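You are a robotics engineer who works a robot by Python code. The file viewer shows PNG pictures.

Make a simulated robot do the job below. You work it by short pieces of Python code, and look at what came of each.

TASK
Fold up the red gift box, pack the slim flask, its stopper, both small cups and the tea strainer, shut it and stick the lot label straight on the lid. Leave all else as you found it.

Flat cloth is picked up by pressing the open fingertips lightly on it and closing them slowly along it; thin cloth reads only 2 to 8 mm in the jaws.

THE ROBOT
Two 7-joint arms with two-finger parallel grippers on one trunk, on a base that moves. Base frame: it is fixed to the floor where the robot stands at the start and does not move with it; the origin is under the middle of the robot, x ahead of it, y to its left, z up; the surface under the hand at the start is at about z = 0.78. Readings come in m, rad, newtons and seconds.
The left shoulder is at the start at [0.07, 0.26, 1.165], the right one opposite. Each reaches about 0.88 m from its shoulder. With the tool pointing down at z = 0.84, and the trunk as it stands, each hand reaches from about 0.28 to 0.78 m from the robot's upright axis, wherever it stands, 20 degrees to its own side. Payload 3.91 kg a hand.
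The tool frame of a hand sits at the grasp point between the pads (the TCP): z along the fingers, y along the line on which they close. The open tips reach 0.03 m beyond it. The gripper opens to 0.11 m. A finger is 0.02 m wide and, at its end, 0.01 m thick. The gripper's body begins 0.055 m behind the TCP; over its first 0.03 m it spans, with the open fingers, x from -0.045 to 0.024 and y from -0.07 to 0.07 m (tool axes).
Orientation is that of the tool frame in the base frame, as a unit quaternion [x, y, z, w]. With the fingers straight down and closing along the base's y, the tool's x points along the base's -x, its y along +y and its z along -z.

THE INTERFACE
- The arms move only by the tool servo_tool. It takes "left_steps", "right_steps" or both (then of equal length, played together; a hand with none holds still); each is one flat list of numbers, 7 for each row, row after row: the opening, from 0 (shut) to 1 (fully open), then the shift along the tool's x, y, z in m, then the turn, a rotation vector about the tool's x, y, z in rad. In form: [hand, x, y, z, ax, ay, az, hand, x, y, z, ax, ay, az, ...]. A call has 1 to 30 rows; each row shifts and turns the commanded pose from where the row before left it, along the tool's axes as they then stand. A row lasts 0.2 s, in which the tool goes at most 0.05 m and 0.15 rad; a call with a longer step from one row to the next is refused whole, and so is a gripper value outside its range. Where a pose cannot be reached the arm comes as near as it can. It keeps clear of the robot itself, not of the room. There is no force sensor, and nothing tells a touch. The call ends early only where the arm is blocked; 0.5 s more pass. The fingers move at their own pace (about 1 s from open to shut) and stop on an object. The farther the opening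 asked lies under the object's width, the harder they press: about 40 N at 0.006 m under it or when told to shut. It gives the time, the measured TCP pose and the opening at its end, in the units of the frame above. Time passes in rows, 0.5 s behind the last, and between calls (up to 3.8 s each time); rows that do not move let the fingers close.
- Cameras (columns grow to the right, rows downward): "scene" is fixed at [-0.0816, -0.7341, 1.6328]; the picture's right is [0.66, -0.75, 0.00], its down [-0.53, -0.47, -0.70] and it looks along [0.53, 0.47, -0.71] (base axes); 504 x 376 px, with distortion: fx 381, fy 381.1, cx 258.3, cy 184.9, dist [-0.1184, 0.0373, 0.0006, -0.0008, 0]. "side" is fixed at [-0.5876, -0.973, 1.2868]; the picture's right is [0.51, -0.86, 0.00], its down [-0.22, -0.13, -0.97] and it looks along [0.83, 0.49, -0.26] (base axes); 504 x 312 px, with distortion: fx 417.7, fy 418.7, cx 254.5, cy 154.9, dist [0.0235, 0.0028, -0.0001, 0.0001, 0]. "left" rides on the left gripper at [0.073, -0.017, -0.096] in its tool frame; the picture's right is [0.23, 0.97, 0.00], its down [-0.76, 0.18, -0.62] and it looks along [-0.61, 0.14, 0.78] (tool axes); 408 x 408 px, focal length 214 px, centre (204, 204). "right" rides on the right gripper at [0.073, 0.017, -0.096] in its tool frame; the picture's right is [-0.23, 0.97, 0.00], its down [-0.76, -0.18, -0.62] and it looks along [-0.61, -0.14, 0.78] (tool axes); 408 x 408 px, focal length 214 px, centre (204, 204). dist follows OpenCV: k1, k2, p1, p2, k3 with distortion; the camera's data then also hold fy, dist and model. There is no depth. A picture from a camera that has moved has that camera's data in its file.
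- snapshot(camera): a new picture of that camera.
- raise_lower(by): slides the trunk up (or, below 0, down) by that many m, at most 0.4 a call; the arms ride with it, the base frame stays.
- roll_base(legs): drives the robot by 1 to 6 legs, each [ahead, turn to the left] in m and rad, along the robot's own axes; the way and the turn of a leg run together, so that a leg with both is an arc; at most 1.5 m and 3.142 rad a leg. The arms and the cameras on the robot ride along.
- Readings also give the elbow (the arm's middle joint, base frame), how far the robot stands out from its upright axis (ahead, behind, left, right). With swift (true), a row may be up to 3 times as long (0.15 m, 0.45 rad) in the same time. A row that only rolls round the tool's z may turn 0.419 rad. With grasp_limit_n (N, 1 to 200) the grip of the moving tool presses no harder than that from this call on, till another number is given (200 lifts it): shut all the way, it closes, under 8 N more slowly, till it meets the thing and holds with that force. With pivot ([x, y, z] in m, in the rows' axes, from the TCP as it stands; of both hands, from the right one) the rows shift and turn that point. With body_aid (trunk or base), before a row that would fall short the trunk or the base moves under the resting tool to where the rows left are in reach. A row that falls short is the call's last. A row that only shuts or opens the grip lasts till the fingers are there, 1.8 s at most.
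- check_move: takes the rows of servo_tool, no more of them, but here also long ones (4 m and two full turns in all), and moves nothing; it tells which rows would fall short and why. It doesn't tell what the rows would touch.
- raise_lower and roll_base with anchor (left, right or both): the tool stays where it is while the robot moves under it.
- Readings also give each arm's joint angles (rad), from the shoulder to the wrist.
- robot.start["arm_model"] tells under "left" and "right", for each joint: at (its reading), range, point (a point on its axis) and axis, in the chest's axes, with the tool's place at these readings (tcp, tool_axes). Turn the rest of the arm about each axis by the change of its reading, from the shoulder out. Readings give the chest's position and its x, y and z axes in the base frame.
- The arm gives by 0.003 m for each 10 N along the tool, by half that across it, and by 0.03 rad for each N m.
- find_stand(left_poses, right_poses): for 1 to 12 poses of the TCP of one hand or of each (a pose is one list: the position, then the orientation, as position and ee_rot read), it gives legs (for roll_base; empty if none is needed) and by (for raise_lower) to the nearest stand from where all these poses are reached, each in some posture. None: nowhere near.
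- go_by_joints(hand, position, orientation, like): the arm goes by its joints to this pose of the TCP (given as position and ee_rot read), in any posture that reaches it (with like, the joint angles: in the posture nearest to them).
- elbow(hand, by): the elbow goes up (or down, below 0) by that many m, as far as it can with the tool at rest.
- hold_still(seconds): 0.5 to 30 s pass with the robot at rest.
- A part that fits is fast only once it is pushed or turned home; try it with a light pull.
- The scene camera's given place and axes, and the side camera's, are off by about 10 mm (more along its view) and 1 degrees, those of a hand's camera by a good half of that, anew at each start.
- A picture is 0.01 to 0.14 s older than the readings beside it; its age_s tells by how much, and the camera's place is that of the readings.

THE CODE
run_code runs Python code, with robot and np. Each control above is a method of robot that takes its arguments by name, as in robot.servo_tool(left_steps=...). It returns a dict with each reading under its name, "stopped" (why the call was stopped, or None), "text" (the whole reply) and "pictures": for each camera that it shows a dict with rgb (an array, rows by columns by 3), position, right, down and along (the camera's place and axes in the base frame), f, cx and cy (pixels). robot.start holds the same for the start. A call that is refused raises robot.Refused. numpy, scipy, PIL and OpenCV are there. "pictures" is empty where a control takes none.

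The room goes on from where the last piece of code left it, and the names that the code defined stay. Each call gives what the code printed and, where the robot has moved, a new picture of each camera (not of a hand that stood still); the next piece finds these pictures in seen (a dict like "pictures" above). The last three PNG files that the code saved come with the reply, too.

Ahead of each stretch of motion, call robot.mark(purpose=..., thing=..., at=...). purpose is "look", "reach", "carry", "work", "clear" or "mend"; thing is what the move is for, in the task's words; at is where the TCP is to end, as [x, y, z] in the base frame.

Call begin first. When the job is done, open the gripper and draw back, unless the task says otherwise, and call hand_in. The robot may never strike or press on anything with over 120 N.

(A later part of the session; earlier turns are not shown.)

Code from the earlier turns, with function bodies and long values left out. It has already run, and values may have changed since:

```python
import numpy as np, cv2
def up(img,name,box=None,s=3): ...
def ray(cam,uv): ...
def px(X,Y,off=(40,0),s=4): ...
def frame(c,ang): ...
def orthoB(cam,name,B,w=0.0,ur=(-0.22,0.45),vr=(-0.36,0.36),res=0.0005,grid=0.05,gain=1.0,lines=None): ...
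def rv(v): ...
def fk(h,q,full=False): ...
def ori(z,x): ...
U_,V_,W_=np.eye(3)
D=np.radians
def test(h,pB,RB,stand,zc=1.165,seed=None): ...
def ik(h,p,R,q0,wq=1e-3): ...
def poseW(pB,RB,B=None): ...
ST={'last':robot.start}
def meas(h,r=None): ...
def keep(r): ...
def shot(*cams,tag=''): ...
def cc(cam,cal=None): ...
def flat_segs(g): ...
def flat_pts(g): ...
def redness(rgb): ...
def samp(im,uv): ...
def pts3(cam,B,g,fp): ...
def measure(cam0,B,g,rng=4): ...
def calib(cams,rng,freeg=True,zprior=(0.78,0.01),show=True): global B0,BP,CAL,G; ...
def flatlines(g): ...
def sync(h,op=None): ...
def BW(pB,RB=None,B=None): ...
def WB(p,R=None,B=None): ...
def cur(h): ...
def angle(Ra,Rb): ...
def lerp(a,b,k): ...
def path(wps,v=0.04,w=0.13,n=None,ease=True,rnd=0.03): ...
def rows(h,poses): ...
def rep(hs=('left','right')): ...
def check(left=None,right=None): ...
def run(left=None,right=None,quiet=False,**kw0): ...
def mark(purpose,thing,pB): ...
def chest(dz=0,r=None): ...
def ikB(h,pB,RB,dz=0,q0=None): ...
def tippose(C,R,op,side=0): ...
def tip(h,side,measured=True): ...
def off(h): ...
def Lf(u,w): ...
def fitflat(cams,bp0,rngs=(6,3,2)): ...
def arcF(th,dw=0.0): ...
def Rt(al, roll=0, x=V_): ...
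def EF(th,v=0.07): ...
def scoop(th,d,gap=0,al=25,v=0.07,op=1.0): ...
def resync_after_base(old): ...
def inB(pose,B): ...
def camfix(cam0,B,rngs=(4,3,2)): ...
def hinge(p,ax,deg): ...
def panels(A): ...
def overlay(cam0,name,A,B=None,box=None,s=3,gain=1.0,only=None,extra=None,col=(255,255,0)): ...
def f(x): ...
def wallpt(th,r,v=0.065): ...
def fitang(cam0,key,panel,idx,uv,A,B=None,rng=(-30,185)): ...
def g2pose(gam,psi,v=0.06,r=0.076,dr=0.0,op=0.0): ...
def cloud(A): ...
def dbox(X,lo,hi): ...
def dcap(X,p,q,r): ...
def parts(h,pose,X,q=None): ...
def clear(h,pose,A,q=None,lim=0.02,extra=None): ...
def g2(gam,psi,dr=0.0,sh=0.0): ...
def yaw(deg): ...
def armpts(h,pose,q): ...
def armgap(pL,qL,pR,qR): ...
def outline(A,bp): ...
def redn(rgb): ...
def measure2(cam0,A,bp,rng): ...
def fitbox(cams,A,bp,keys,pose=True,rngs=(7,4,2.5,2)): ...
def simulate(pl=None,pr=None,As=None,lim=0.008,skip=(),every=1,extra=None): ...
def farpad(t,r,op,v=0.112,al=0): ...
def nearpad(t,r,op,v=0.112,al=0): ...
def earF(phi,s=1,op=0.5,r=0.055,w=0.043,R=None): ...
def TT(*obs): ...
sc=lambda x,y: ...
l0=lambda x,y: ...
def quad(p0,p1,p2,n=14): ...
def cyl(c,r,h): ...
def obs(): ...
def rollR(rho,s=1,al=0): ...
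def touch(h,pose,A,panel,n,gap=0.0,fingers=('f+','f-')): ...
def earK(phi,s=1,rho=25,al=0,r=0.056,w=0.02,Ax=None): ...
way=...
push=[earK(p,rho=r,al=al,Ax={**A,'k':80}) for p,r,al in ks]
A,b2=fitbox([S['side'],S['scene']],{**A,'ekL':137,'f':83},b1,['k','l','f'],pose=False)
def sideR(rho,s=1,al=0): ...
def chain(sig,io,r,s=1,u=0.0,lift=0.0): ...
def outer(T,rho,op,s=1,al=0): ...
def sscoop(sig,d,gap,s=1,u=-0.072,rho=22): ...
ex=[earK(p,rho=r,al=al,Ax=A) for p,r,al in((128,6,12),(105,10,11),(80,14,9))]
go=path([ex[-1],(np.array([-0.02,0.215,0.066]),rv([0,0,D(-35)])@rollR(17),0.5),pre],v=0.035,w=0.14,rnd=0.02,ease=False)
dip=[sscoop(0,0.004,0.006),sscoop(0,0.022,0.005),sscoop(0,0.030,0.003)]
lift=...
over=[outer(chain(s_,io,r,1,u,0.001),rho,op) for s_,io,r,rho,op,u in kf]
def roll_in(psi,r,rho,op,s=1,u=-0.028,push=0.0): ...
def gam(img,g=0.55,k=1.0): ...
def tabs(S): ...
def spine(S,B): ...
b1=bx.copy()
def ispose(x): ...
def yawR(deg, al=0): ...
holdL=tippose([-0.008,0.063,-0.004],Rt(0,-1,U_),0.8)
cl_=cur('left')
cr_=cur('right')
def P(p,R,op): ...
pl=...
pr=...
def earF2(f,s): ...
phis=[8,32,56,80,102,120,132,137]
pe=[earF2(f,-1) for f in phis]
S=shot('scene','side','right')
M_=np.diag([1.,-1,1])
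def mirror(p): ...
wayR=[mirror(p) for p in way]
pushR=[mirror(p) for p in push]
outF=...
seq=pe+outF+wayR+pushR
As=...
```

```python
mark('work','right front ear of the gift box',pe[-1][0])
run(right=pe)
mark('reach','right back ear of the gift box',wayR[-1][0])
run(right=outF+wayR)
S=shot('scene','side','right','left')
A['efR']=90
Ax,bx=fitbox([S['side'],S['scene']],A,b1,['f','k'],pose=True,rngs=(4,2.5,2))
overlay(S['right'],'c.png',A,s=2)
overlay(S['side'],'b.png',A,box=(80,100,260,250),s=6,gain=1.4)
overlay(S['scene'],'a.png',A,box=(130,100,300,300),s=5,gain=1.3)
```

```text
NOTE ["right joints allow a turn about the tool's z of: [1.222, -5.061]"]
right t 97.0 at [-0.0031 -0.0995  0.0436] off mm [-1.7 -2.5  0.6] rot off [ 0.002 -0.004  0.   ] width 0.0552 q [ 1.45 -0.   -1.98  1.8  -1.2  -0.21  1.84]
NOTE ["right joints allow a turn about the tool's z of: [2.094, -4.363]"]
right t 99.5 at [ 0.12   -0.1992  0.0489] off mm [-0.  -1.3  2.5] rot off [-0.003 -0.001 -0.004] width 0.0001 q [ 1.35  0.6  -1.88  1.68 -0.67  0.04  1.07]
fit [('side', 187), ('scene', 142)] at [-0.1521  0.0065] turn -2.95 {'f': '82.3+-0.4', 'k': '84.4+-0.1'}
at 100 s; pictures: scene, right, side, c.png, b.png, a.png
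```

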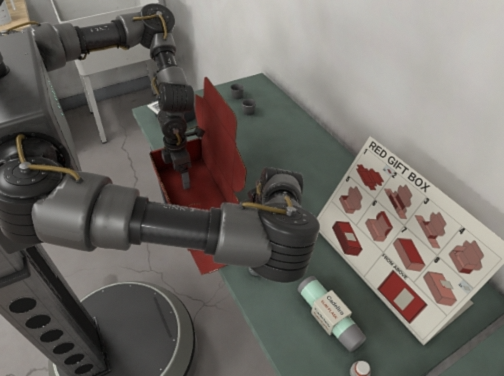

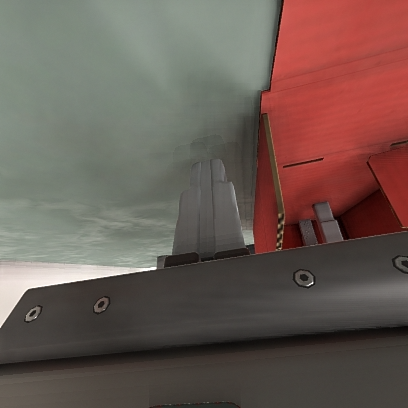

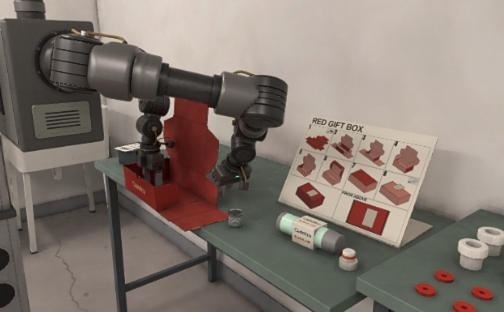

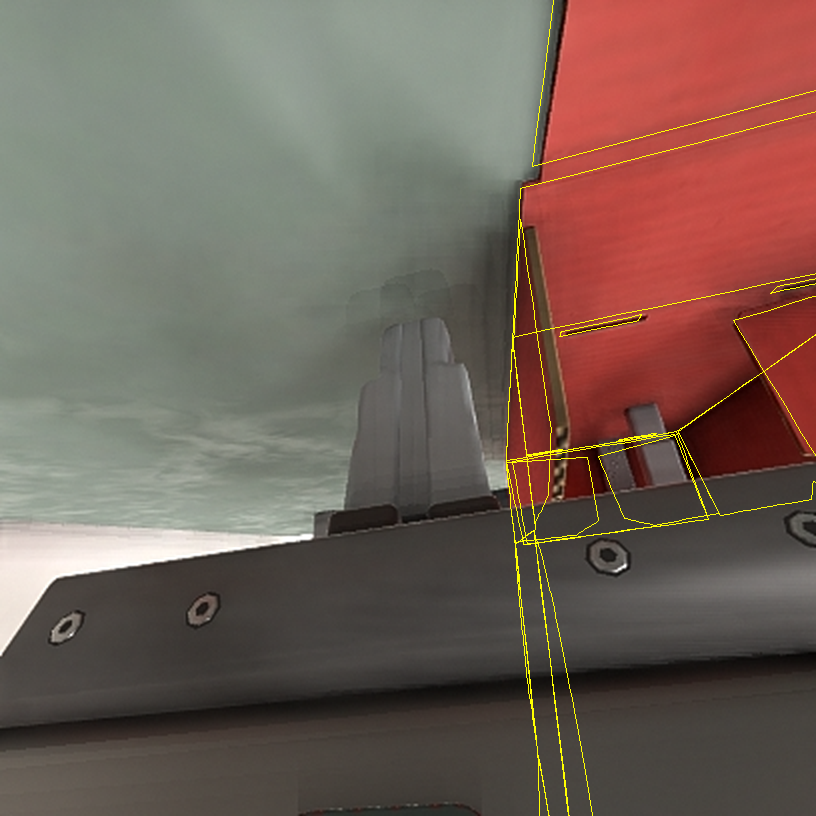

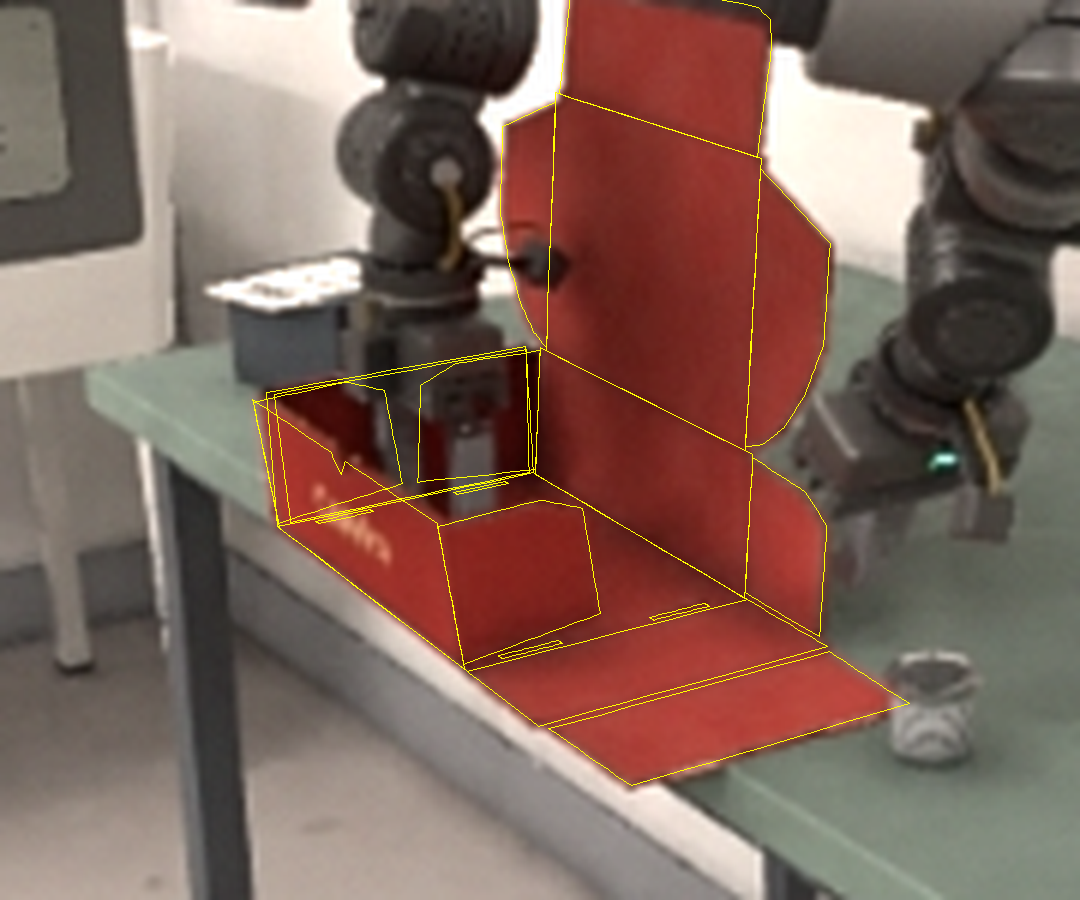

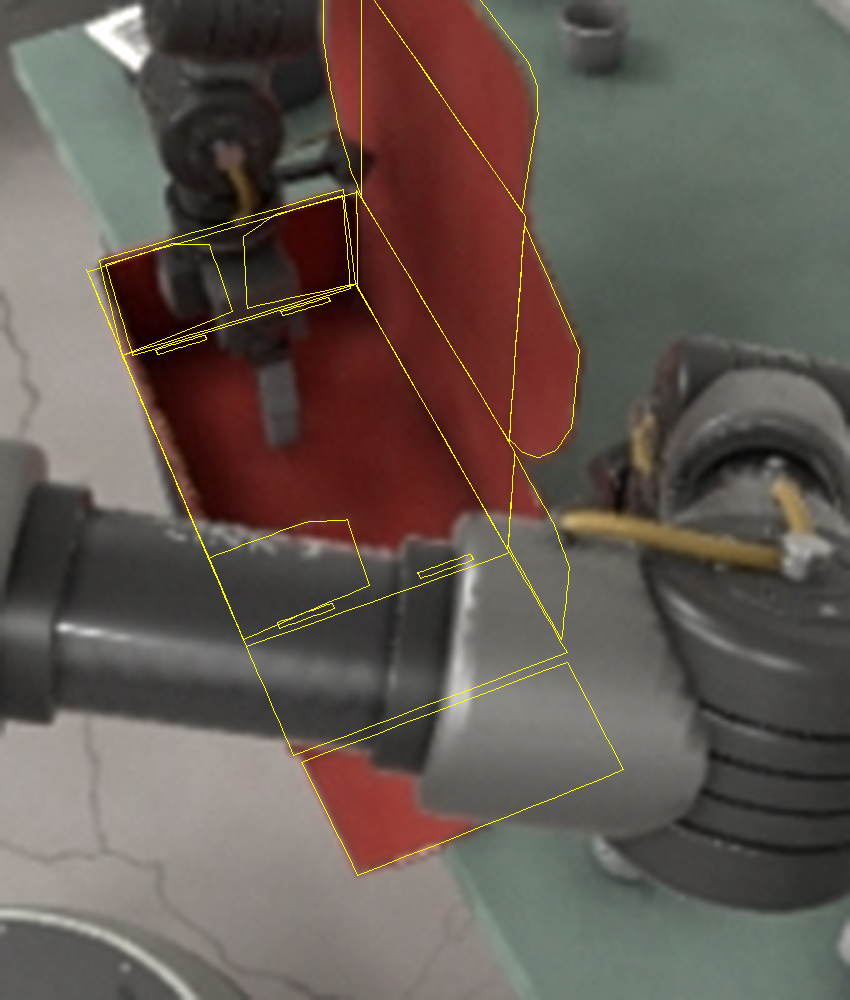

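```python
def du(p,d): return (p[0]+[d,0,0],p[1],p[2])
exR=[mirror(p) for p in ex]
goR=[du(mirror(p),0.012*(i+1)/len(go)) for i,p in enumerate(go)]
dipR=[du(mirror(p),0.012) for p in dip]
liftR=[du(mirror(p),d) for p,d in zip(lift,(0.012,0.012,0.012,0.011,0.010,0.009))]
overR=[du(mirror(p),d) for p,d in zip(over,(0.008,0.007,0.006,0.005,0.004,0.002,0.002))]
rollk=[(3,0.055,11,0.24),(20,0.057,9,0.1),(38,0.060,7,0),(55,0.064,4,0),(70,0.068,0,0)]
rollRr=[mirror(roll_in(*k,u=-0.026)) for k in rollk]
fin=[mirror(tippose([-0.025,v,w],sideR(r),0)) for v,w,r in[(0.1045,0.0215,-3),(0.111,0.0235,-6),(0.118,0.025,-8),(0.124,0.026,-10),(0.128,0.026,-10)]]
A4={**A,'ekR':90}
seq=exR+goR+dipR+liftR+overR+rollRr+fin
As=[{**A,'ekR':f} for f in(125,100,90)]+[A4]*(len(goR)+len(dipR))+[{**A4,'sR':a,'iR':b} for a,b in[(0,0),(3,2),(10,8),(18,15),(27,22),(37,30),(55,40),(72,48),(85,52),(90,58),(90,66),(90,73),(90,80)]]+[{**A4,'sR':90,'iR':90+k[0]} for k in rollk]+[{**A4,'sR':90,'iR':x} for x in(165,168,173,178,180)]
q_save=ST['last']['right_joint angles']
simulate(None,pushR[-1:]+seq,[{**A,'ekR':138}]+As,lim=0.008,extra=obs(),skip=())
```

```text
0 gap 0.058  r [ 0.037 -0.1    0.05 ] [(-2, 'f-', 'ekR'), (0, 'body', 'dR'), (0, 'body', 'l'), (4, 'f+', 'ekR')]
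1 gap 0.072  r [ 0.029 -0.11   0.05 ] [(-1, 'f-', 'ekR'), (3, 'f+', 'ekR'), (7, 'body', 'dR'), (7, 'body', 'efR')]
2 gap 0.100  r [ 0.025 -0.133  0.05 ] [(-1, 'f-', 'ekR'), (0, 'f+', 'ekR'), (8, 'body', 'dR')]
3 gap 0.128  r [ 0.032 -0.157  0.05 ] [(1, 'body', 'dR')]
4 gap 0.143  r [ 0.022 -0.169  0.053] [(8, 'body', 'dR')]
5 gap 0.153  r [ 0.011 -0.182  0.057] []
6 gap 0.158  r [ 0.001 -0.195  0.06 ] []
7 gap 0.163  r [-0.009 -0.207  0.064] []
8 gap 0.166  r [-0.018 -0.218  0.066] []
9 gap 0.170  r [-0.024 -0.226  0.066] []
10 gap 0.175  r [-0.03  -0.234  0.065] []
11 gap 0.181  r [-0.036 -0.242  0.065] []
12 gap 0.189  r [-0.042 -0.25   0.065] []
13 gap 0.198  r [-0.048 -0.258  0.064] []
14 gap 0.209  r [-0.054 -0.265  0.064] []
15 gap 0.221  r [-0.06  -0.273  0.063] []
16 gap 0.209  r [-0.06  -0.264  0.043] [(6, 'f+', 'iR')]
17 gap 0.200  r [-0.06  -0.257  0.027] [(5, 'f+', 'iR')]
18 gap 0.195  r [-0.06  -0.252  0.02 ] [(3, 'f+', 'iR')]
19 gap 0.193  r [-0.06  -0.249  0.03 ] [(-2, 'f+', 'iR')]
20 gap 0.193  r [-0.06  -0.247  0.048] [(-3, 'f+', 'iR')]
21 gap 0.192  r [-0.059 -0.241  0.073] [(0, 'f+', 'iR')]
22 gap 0.188  r [-0.057 -0.23   0.1  ] [(-3, 'f+', 'iR')]
23 gap 0.178  r [-0.054 -0.21   0.126] [(-3, 'f+', 'iR')]
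24 gap 0.151  r [-0.051 -0.181  0.148] [(-1, 'f+', 'iR')]
25 gap 0.125  r [-0.047 -0.157  0.16 ] []
26 gap 0.101  r [-0.043 -0.135  0.164] []
27 gap 0.078  r [-0.039 -0.116  0.163] [(3, 'f-', 'iR')]
28 gap 0.057  r [-0.035 -0.098  0.159] [(7, 'f-', 'iR')]
29 gap 0.039  r [-0.031 -0.081  0.151] [(8, 'f-', 'iR')]
30 gap 0.027  r [-0.028 -0.073  0.141] [(6, 'f+', 'iR')]
31 gap 0.019  r [-0.026 -0.067  0.129] [(-1, 'f+', 'iR')]
32 gap 0.017  r [-0.026 -0.067  0.118] [(1, 'f+', 'iR')]
33 gap 0.020  r [-0.026 -0.07   0.102] [(3, 'f+', 'iR')]
34 gap 0.024  r [-0.026 -0.079  0.084] [(2, 'f+', 'iR'), (8, 'f-', 'iR')]
35 gap 0.014  r [-0.026 -0.086  0.068] [(1, 'f+', 'iR')]
36 gap 0.010  r [-0.026 -0.096  0.056] [(1, 'f+', 'iR')]
37 gap 0.010  r [-0.025 -0.103  0.051] [(-2, 'f+', 'iR'), (6, 'f-', 'iR')]
38 gap 0.010  r [-0.025 -0.108  0.053] [(-5, 'f+', 'iR'), (3, 'f-', 'iR'), (5, 'f+', 'efR')]
39 gap 0.013  r [-0.025 -0.114  0.055] [(-7, 'f+', 'iR'), (0, 'f+', 'efR'), (2, 'f+', 'sR'), (3, 'f-', 'iR')]
40 gap 0.015  r [-0.025 -0.119  0.056] [(-8, 'f+', 'iR'), (-5, 'f+', 'efR'), (-3, 'f+', 'sR'), (1, 'f-', 'iR')]
41 gap 0.019  r [-0.025 -0.123  0.056] [(-8, 'f+', 'efR'), (-7, 'f+', 'iR'), (-5, 'f+', 'sR'), (-1, 'f-', 'iR')]
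at 100 s; pictures: none, as the robot has not moved
```

```python
mark('work','right back ear of the gift box',pushR[-1][0])
run(right=pushR)
mark('reach','right side flap of the gift box',dipR[-1][0])
run(right=exR+goR)
S=shot('scene','side','right','left')
A['ekR']=90
Ax,bx=fitbox([S['side'],S['scene']],A,b1,['f','k'],pose=True,rngs=(4,2.5,2))
overlay(S['right'],'c.png',A,s=2)
overlay(S['side'],'b.png',A,box=(80,100,260,250),s=6,gain=1.4)
overlay(S['scene'],'a.png',A,box=(130,100,300,300),s=5,gain=1.3)
```

```text
NOTE ["right joints allow a turn about the tool's z of: [1.222, -5.061]"]
right t 101.7 at [ 0.0345 -0.1029  0.0508] off mm [-2.2 -2.6  1.1] rot off [ 0.001  0.001 -0.004] width 0.0001 q [ 1.46  0.04 -1.99  1.86 -1.18 -0.44  1.84]
NOTE ["right joints allow a turn about the tool's z of: [3.142, -2.618]"]
right t 105.2 at [-0.0612 -0.273   0.0638] off mm [-1.2  0.4  0.3] rot off [ 0.    -0.004 -0.003] width 0.1098 q [ 1.4   0.81 -2.05  2.35 -0.78 -0.44 -0.25]
fit [('side', 176), ('scene', 148)] at [-0.1516  0.0065] turn -2.91 {'f': '82.2+-0.5', 'k': '84.5+-0.2'}
at 105 s; pictures: scene, right, side, c.png, b.png, a.png
```

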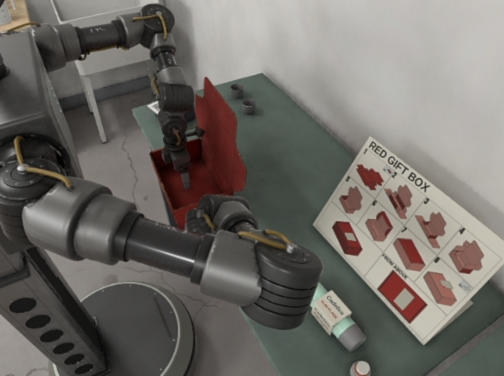

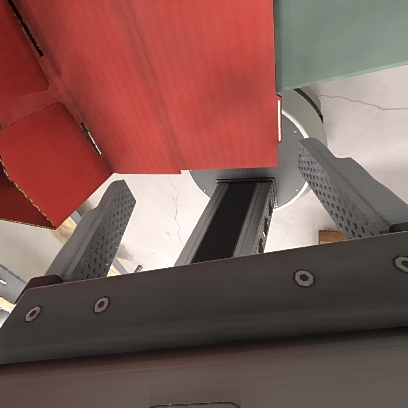

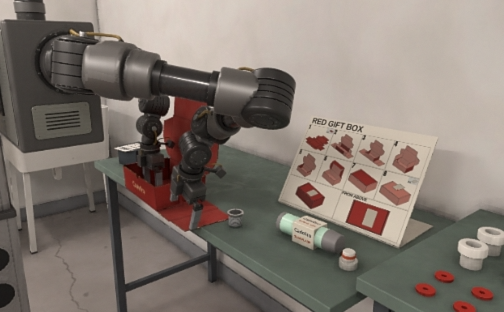

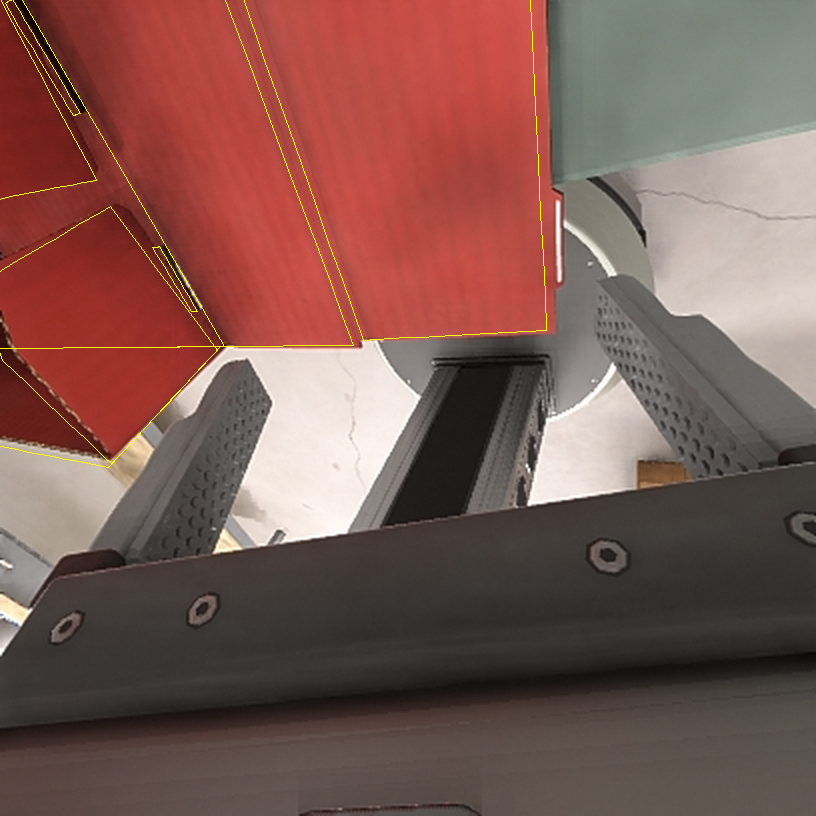

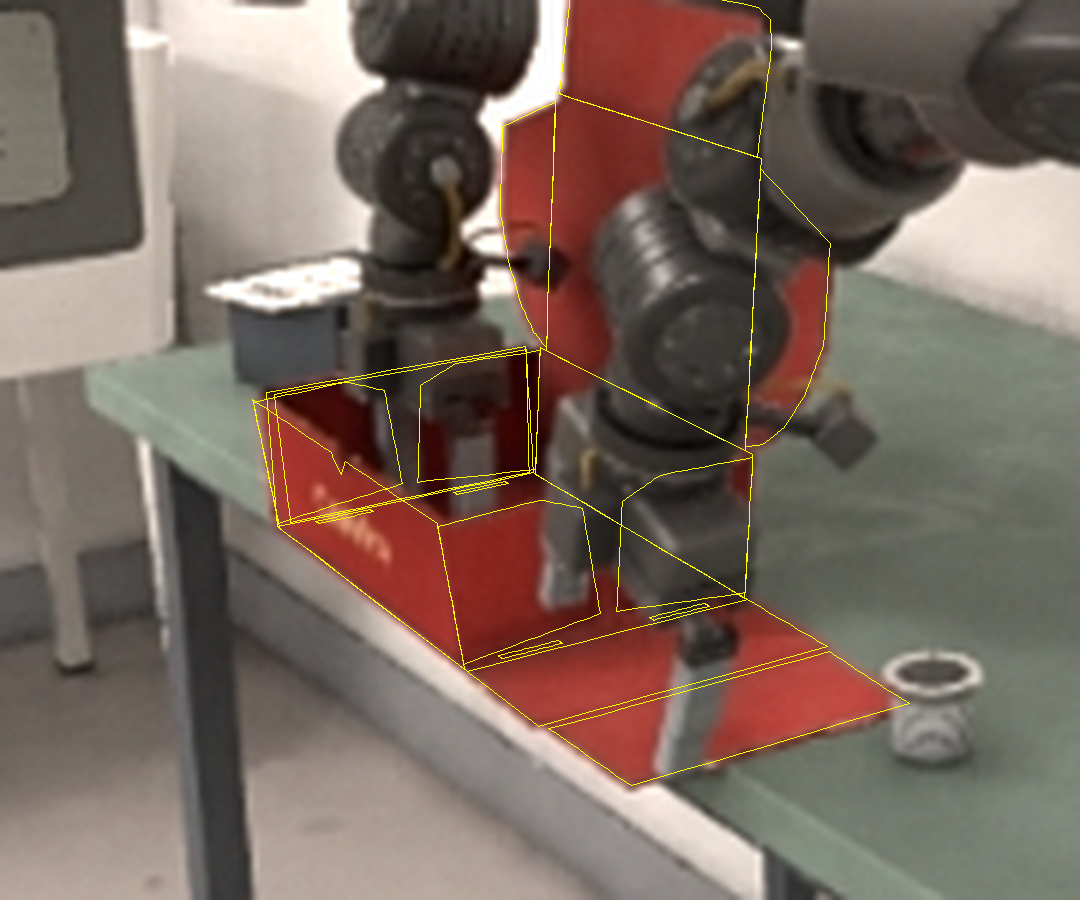

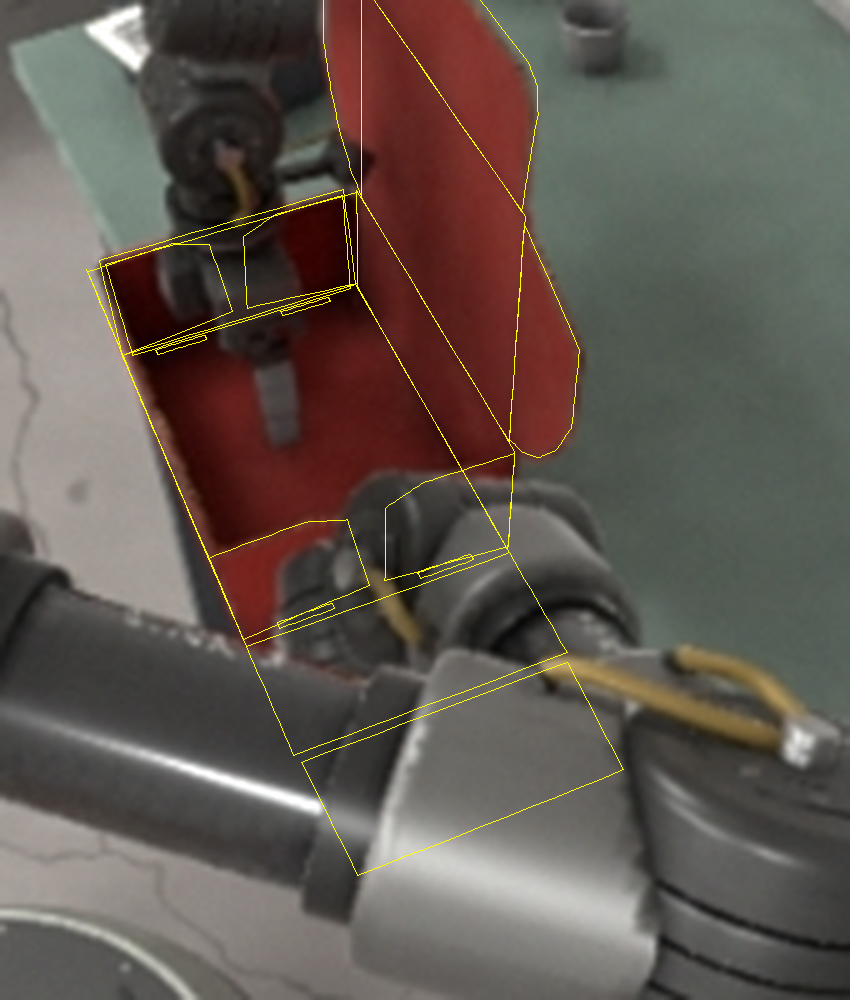

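```python
def sh(p,d): return (p[0]+np.array(d,float),p[1],p[2])
dip2=[sh(p,d) for p,d in zip(dipR,([-0.002,-0.004,0],[-0.004,-0.005,0],[-0.004,-0.005,-0.002]))]
lift2=[sh(p,[a,-0.003,0]) for p,a in zip(liftR,(-0.004,-0.004,-0.003,-0.002,-0.001,0))]
over2=[sh(p,[0,-0.002,0]) for p in overR]
mark('work','right side flap of the gift box',over2[-1][0])
run(right=dip2+lift2+over2)
S=shot('scene','side','right','left')
A2={**A,'sR':90,'iR':80}
Ax,bx=fitbox([S['side'],S['scene']],A2,b1,['f','k'],pose=True,rngs=(4,2.5,2))
overlay(S['right'],'c.png',A2,s=2)
overlay(S['side'],'b.png',A2,box=(80,100,260,250),s=6,gain=1.4)
rep()
```

```text
NOTE ["right joints allow a turn about the tool's z of: [2.618, -3.491]"]
right t 108.8 at [-0.0269 -0.0695  0.1313] off mm [-0.9 -0.5  2.1] rot off [ 0.004 -0.001 -0.004] width 0.0399 q [ 1.66  0.06 -1.96  2.08 -0.98 -0.2   0.44]
fit [('side', 180), ('scene', 119)] at [-0.1532  0.0046] turn -2.04 {'f': '86.8+-0.6', 'k': '84.8+-0.1'}
left t 108.8 at [-0.0088  0.0602  0.0328] off mm [-0.8 -2.3  6.8] rot off [-0.015 -0.002  0.001] width 0.0876 q [ 1.51  0.27 -2.14  2.   -1.05 -0.29  0.06]
right t 108.8 at [-0.0269 -0.0695  0.1313] off mm [-0.9 -0.5  2.1] rot off [ 0.004 -0.001 -0.004] width 0.0399 q [ 1.66  0.06 -1.96  2.08 -0.98 -0.2   0.44]
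at 109 s; pictures: scene, right, side, c.png, b.png
```

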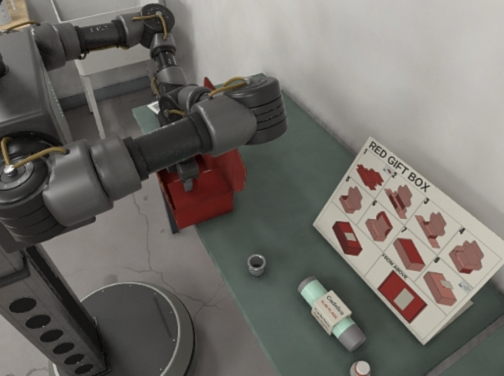

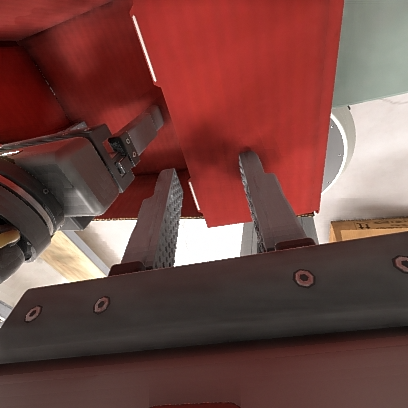

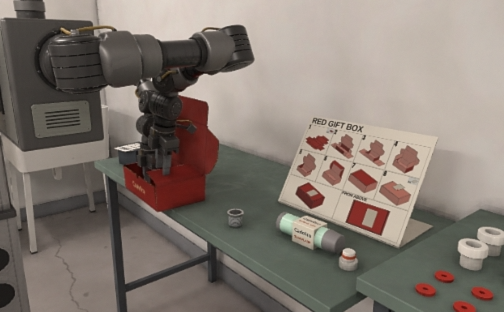

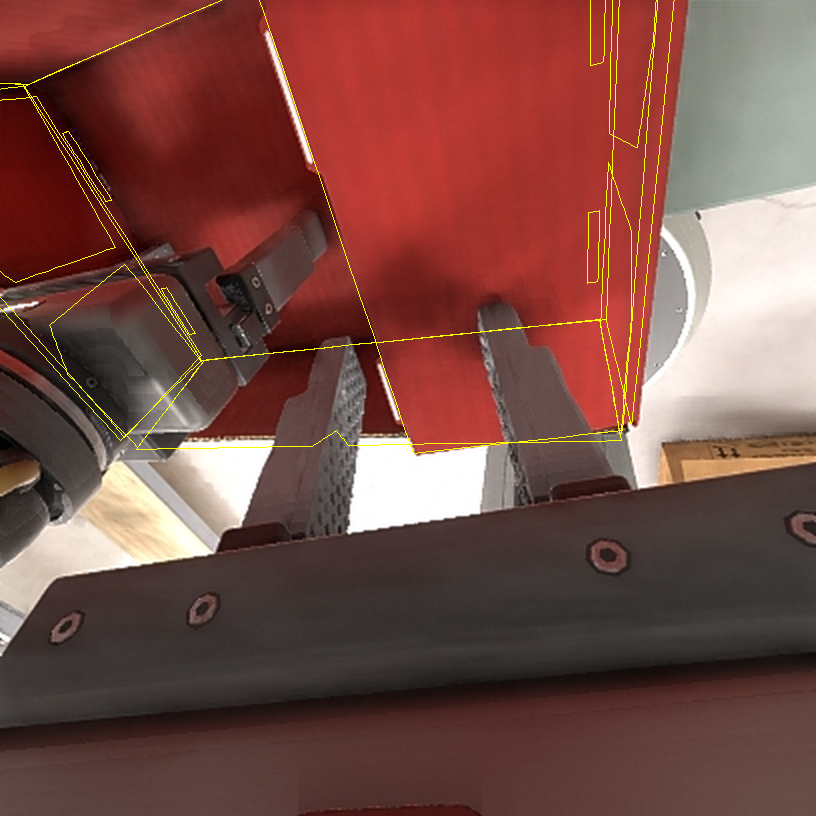

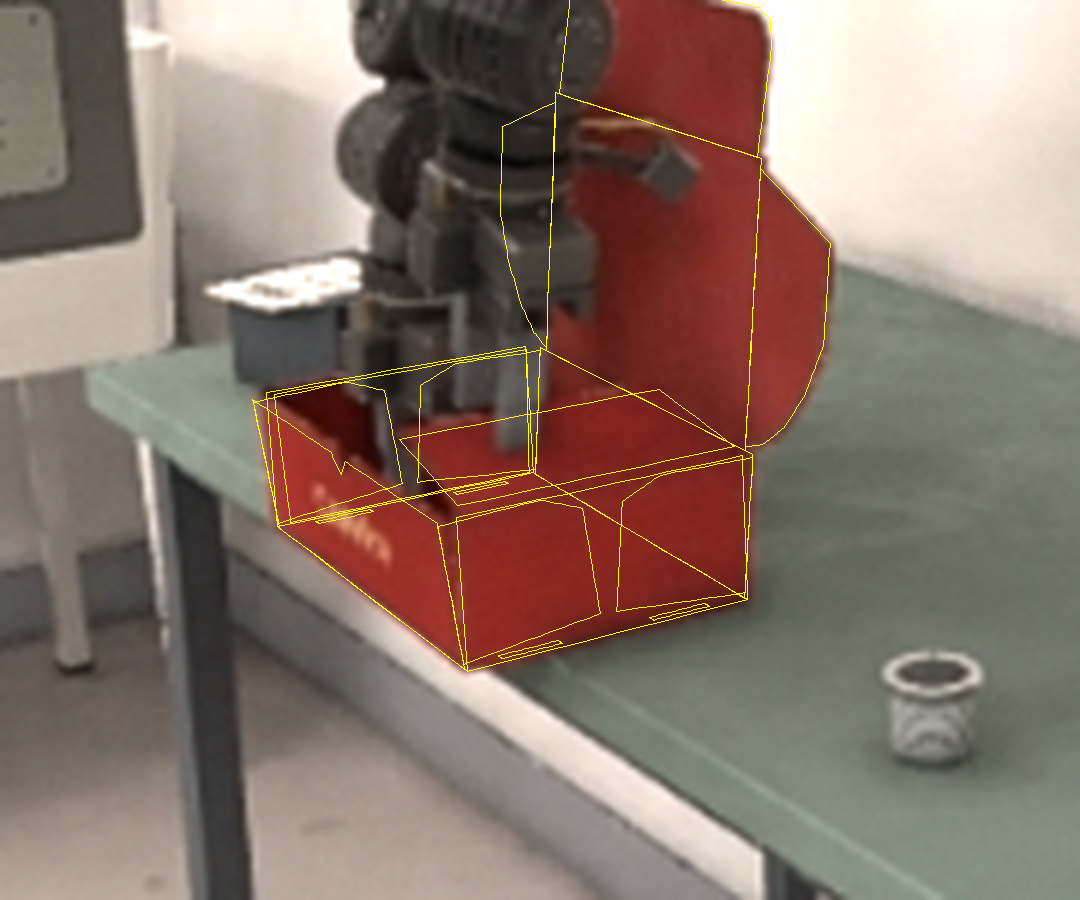

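```python
seq=[sh(p,[0,-0.002,0]) for p in rollRr+fin[:4]]
c=cur('left');hard=sh(c,[0,0,-0.006])
pl=[c]*4+[lerp(c,hard,0.5),hard]
mark('work','right inner flap of the gift box',seq[-1][0])
run(left=pl,right=seq)
S=shot('scene','side','right','left')
A2={**A,'sR':90,'iR':178}
Ax,bx=fitbox([S['side'],S['scene']],A2,b1,['f','k'],pose=True,rngs=(4,2.5,2))
up(gam(S['right']['rgb'],0.7),'b.png',box=(108,0,308,260),s=4)
overlay(S['right'],'c.png',A2,s=2,gain=1.3)
print(tip('right',0))
```

```text
NOTE ["left joints allow a turn about the tool's z of: [3.142, -2.967]", "right joints allow a turn about the tool's z of: [2.443, -3.491]"]
left t 111.0 at [-0.0086  0.0539  0.0329] off mm [-0.6 -8.5 12.9] rot off [-0.019 -0.004 -0.001] width 0.0876 q [ 1.49  0.25 -2.14  1.97 -1.04 -0.3   0.05]
right t 111.0 at [-0.0286 -0.1131  0.0602] off mm [-3.6  7.7  4.7] rot off [ 0.034 -0.001  0.002] width 0.0 q [ 1.56 -0.13 -2.13  1.86 -1.16 -0.1   0.44]
fit [('side', 200), ('scene', 126)] at [-0.1517 -0.0014] turn -2.77 {'f': '81.6+-0.4', 'k': '85.8+-0.1'}
[-0.02852598 -0.11728566  0.03051218]
at 111 s; pictures: scene, right, left, side, b.png, c.png
```

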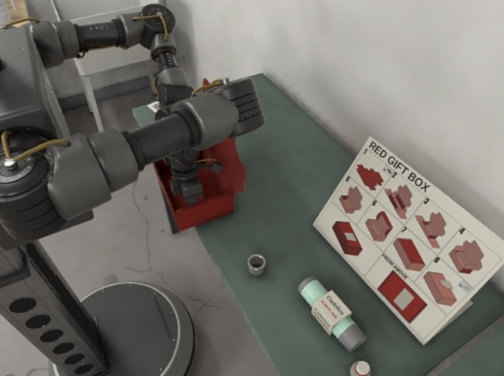

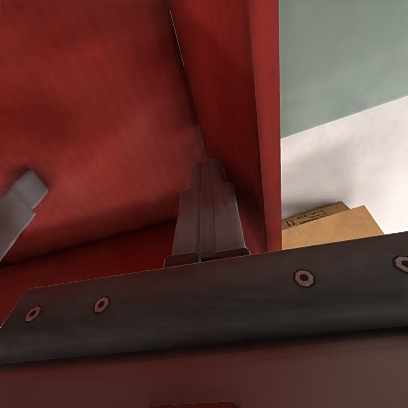

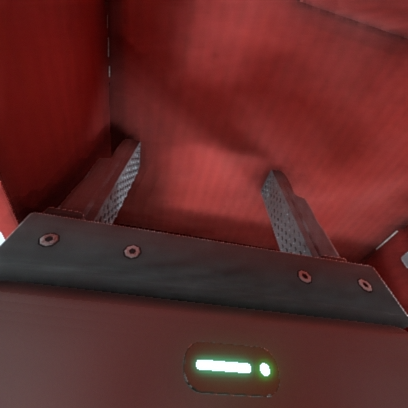

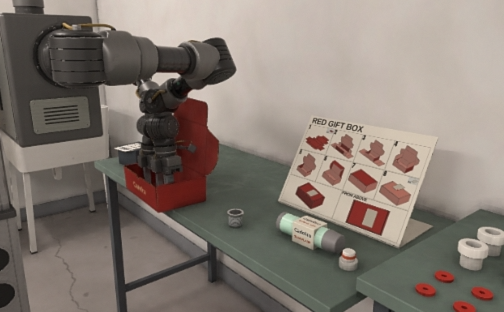

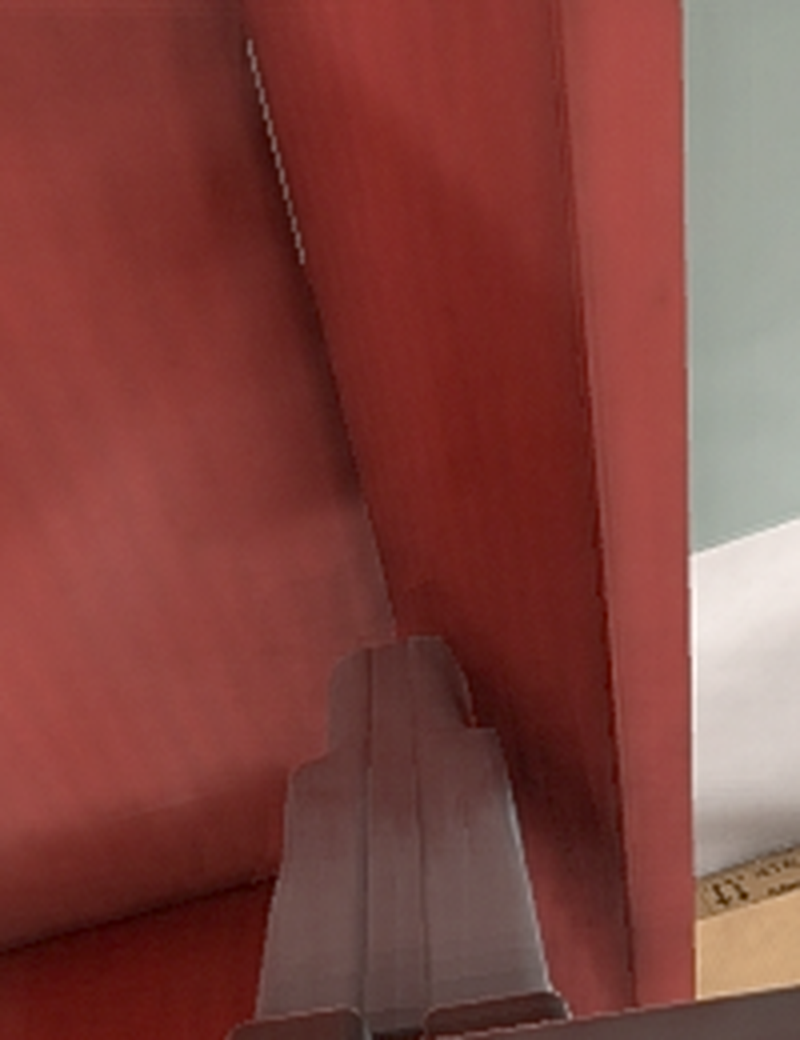

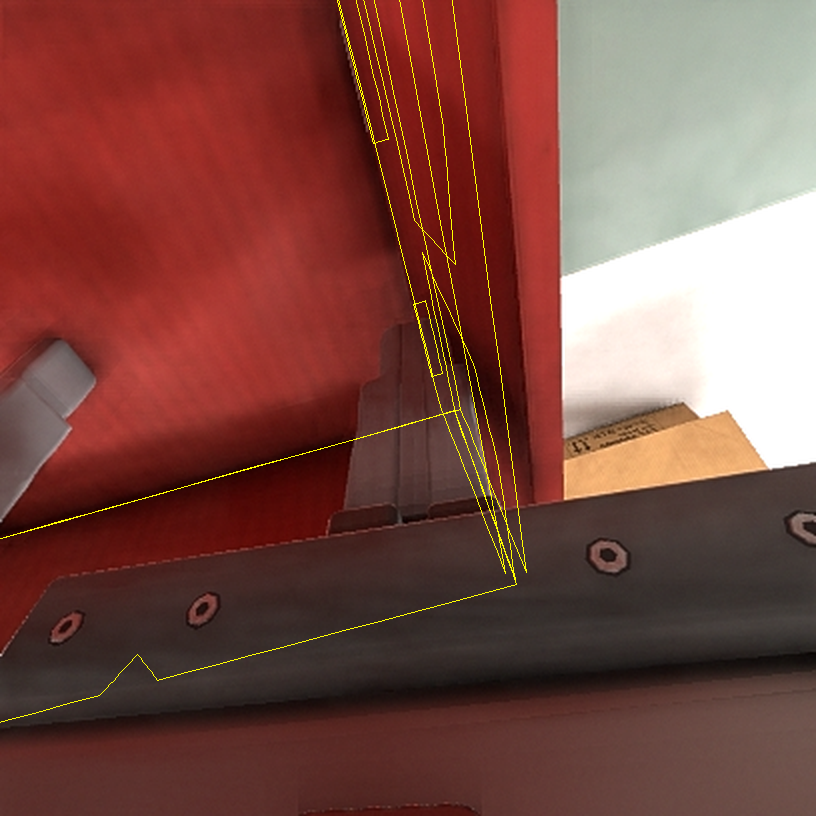

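```python
def spineR(S,B):
    cl=cc(S['right']);p=WB(cl['position'],B=B);im=S['right']['rgb'].astype(float);out=[]
    for row in(20,100,180):
        r=im[row-2:row+3].mean(0)[::-1];red=r[:,0]-r[:,1];x0=np.argmax(red>40);g=np.diff(r[:,0]);x1=x0+6+np.argmin(g[x0+6:x0+45])+1
        o=[]
        for x in(x0,x1):
            d=B[1].T@ray(cl,(408-x,row+.5));o.append(round(float((p+d*(0.0845-p[2])/d[2])[1]),4))
        out.append(o)
    m=(im[...,1]>0.55*im[...,0])&(im[...,1]>60);m[120:]=0;m[:,:140]=0;m[:,215:]=0;ys,xs=np.nonzero(m)
    if len(xs): d=B[1].T@ray(cl,(xs.mean()+.5,ys.mean()+.5));out.append(np.round(p+d*(0.002-p[2])/d[2],4))
    print('spine outer/inner, tab',out)
spineR(S,frame(bx[:3],bx[3]))
seq=[tippose([-0.026,-0.126,0.031],sideR(-11,-1),0),tippose([-0.026,-0.1265,0.035],sideR(-12,-1),0)]
mark('work','right inner flap of the gift box',seq[-1][0])
now=S
run(right=seq)
S=shot('scene','side','right','left');rep()
Ax,bx=fitbox([S['side'],S['scene']],A2,bx,['f','k'],pose=True,rngs=(4,2.5,2))
spineR(S,frame(bx[:3],bx[3]))
up(np.hstack([gam(q['right']['rgb'][0:260,108:308],0.7) for q in(now,S)]),'b.png',s=4)
print(tip('right',0))
```

```text
spine outer/inner, tab [[-0.1362, -0.1288], [-0.136, -0.1288], [-0.1357, -0.1284], array([ 0.0455, -0.1145,  0.002 ])]
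NOTE ["right joints allow a turn about the tool's z of: [2.443, -3.491]"]
right t 111.8 at [-0.0279 -0.1185  0.0633] off mm [-1.9  1.7 -1. ] rot off [ 0.024 -0.001  0.003] width 0.0 q [ 1.57 -0.16 -2.13  1.85 -1.19 -0.07  0.46]
left t 111.8 at [-0.0085  0.0538  0.0329] off mm [-0.5 -8.6 12.9] rot off [-0.017 -0.     0.001] width 0.0876 q [ 1.49  0.26 -2.14  1.98 -1.04 -0.3   0.04]
right t 111.8 at [-0.0279 -0.1185  0.0633] off mm [-1.9  1.7 -1. ] rot off [ 0.024 -0.001  0.003] width 0.0 q [ 1.57 -0.16 -2.13  1.85 -1.19 -0.07  0.46]
fit [('side', 206), ('scene', 152)] at [-0.1548 -0.008 ] turn -2.66 {'f': '86.1+-0.5', 'k': '85.9+-0.1'}
spine outer/inner, tab [[-0.1284, -0.1219], [-0.1281, -0.1217], [-0.1279, -0.1211]]
[-0.02779766 -0.12405178  0.03383095]
at 112 s; pictures: scene, right, side, b.png
```

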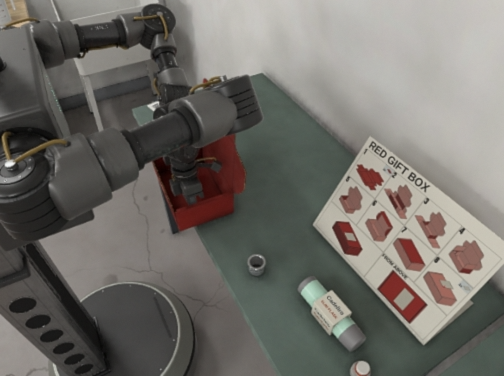

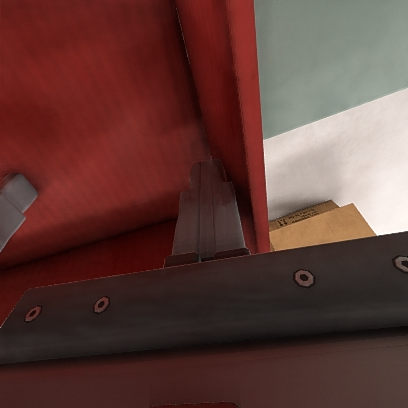

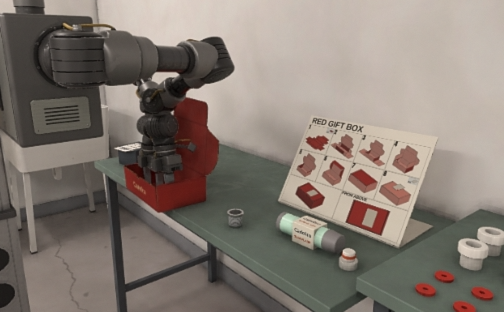

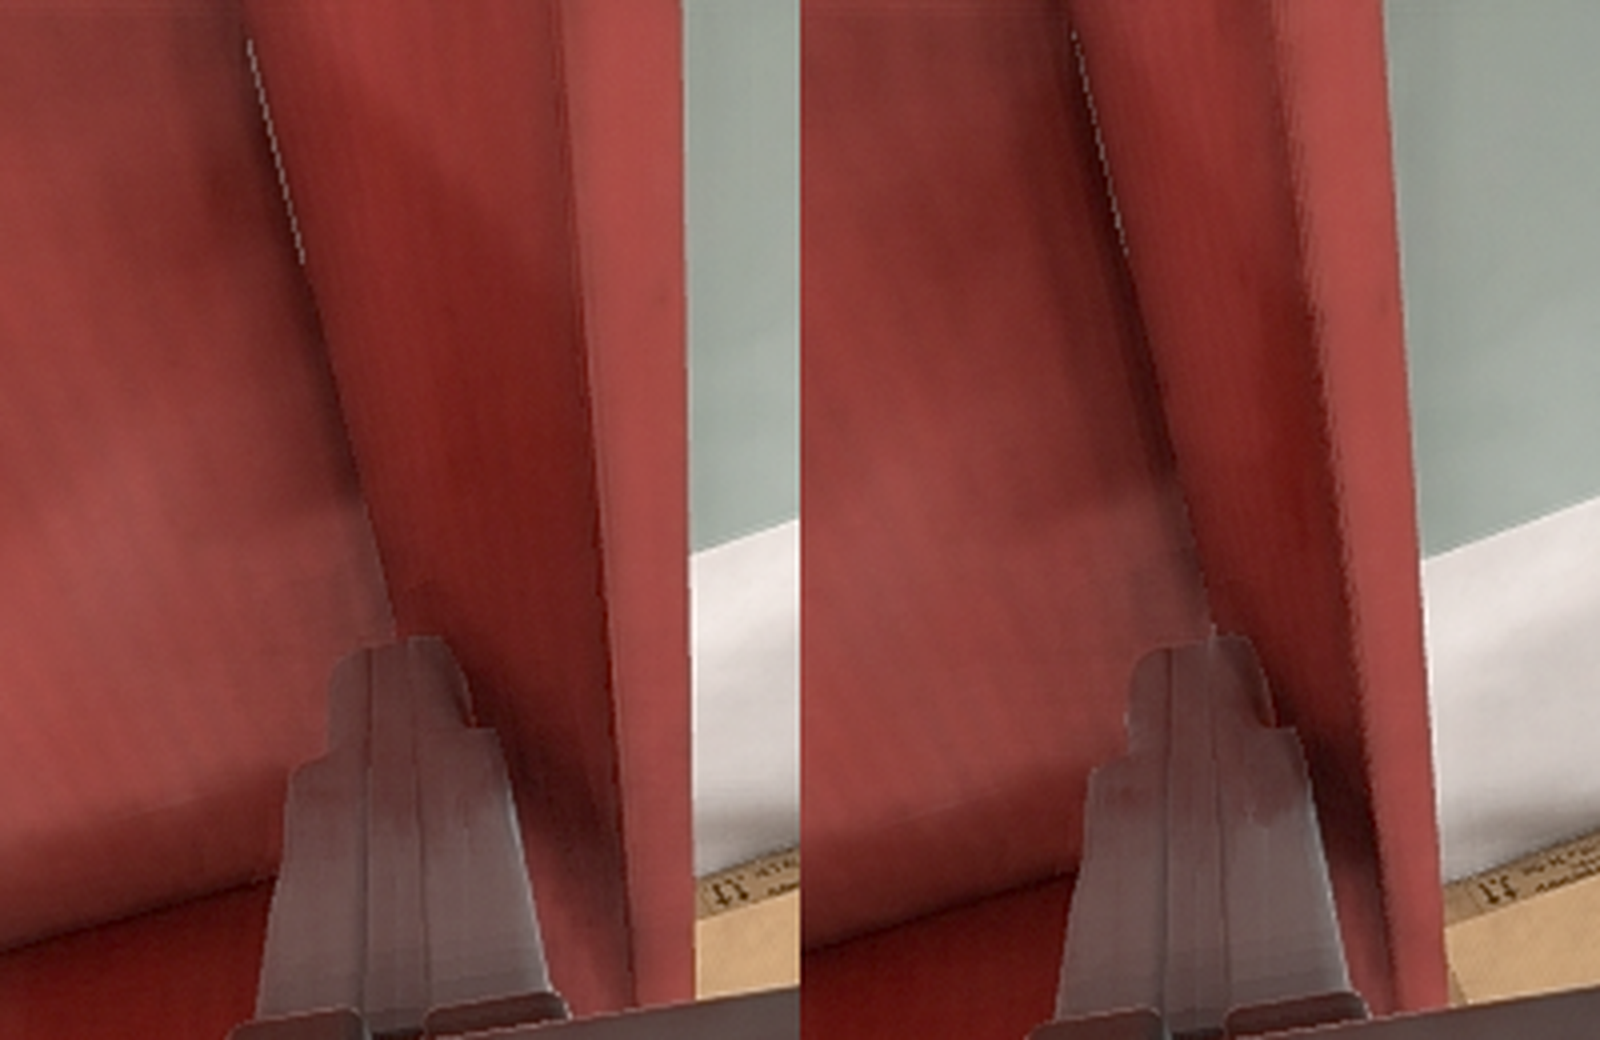

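```python
Ax,bx=fitbox([now['side'],now['scene']],A2,b1,['f','k'],pose=True,rngs=(4,2.5,2));Bx=frame(bx[:3],bx[3])
def tabR(S,B):
    cl=cc(S['right']);p=WB(cl['position'],B=B);im=S['right']['rgb'].astype(float)
    g=im[5:70,150:215,1];g=g-cv2.medianBlur(g.astype(np.float32),5);ys,xs=np.nonzero(g>0.5*g.max())
    d=B[1].T@ray(cl,(xs.mean()+150.5,ys.mean()+5.5));print('tab',np.round(p+d*(0.002-p[2])/d[2],4),len(xs))
tabR(now,Bx);tabR(S,Bx);spineR(S,Bx)
seq=[tippose([-0.026,-0.1305,0.0358],sideR(-13,-1),0),tippose([-0.026,-0.1345,0.036],sideR(-13.5,-1),0)]
mark('work','right inner flap of the gift box',seq[-1][0])
now=S
run(right=seq)
S=shot('scene','side','right','left');rep()
tabR(S,Bx);spineR(S,Bx)
up(np.hstack([gam(q['right']['rgb'][0:260,108:308],0.7) for q in(now,S)]),'b.png',s=4)
print(tip('right',0))
```

```text
fit [('side', 200), ('scene', 126)] at [-0.1517 -0.0014] turn -2.77 {'f': '81.6+-0.4', 'k': '85.8+-0.1'}
tab [ 0.0427 -0.1145  0.002 ] 51
tab [ 0.041  -0.1252  0.002 ] 25
spine outer/inner, tab [[-0.1351, -0.1286], [-0.1348, -0.1284], [-0.1347, -0.1279]]
NOTE ["right joints allow a turn about the tool's z of: [2.443, -3.491]"]
right t 112.3 at [-0.0269 -0.1201  0.0636] off mm [-0.9  7.4 -1.6] rot off [ 0.034 -0.     0.003] width 0.0 q [ 1.57 -0.16 -2.14  1.85 -1.2  -0.05  0.47]
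left t 112.3 at [-0.0084  0.0539  0.0329] off mm [-0.4 -8.6 12.9] rot off [-0.017 -0.     0.001] width 0.0876 q [ 1.49  0.25 -2.14  1.97 -1.04 -0.3   0.05]
right t 112.3 at [-0.0269 -0.1201  0.0636] off mm [-0.9  7.4 -1.6] rot off [ 0.034 -0.     0.003] width 0.0 q [ 1.57 -0.16 -2.14  1.85 -1.2  -0.05  0.47]
tab [ 0.0418 -0.1275  0.002 ] 32
spine outer/inner, tab [[-0.1349, -0.1277], [-0.1346, -0.1275], [-0.1346, -0.1276]]
[-0.02686465 -0.12608782  0.03422557]
at 112 s; pictures: scene, side, b.png
```

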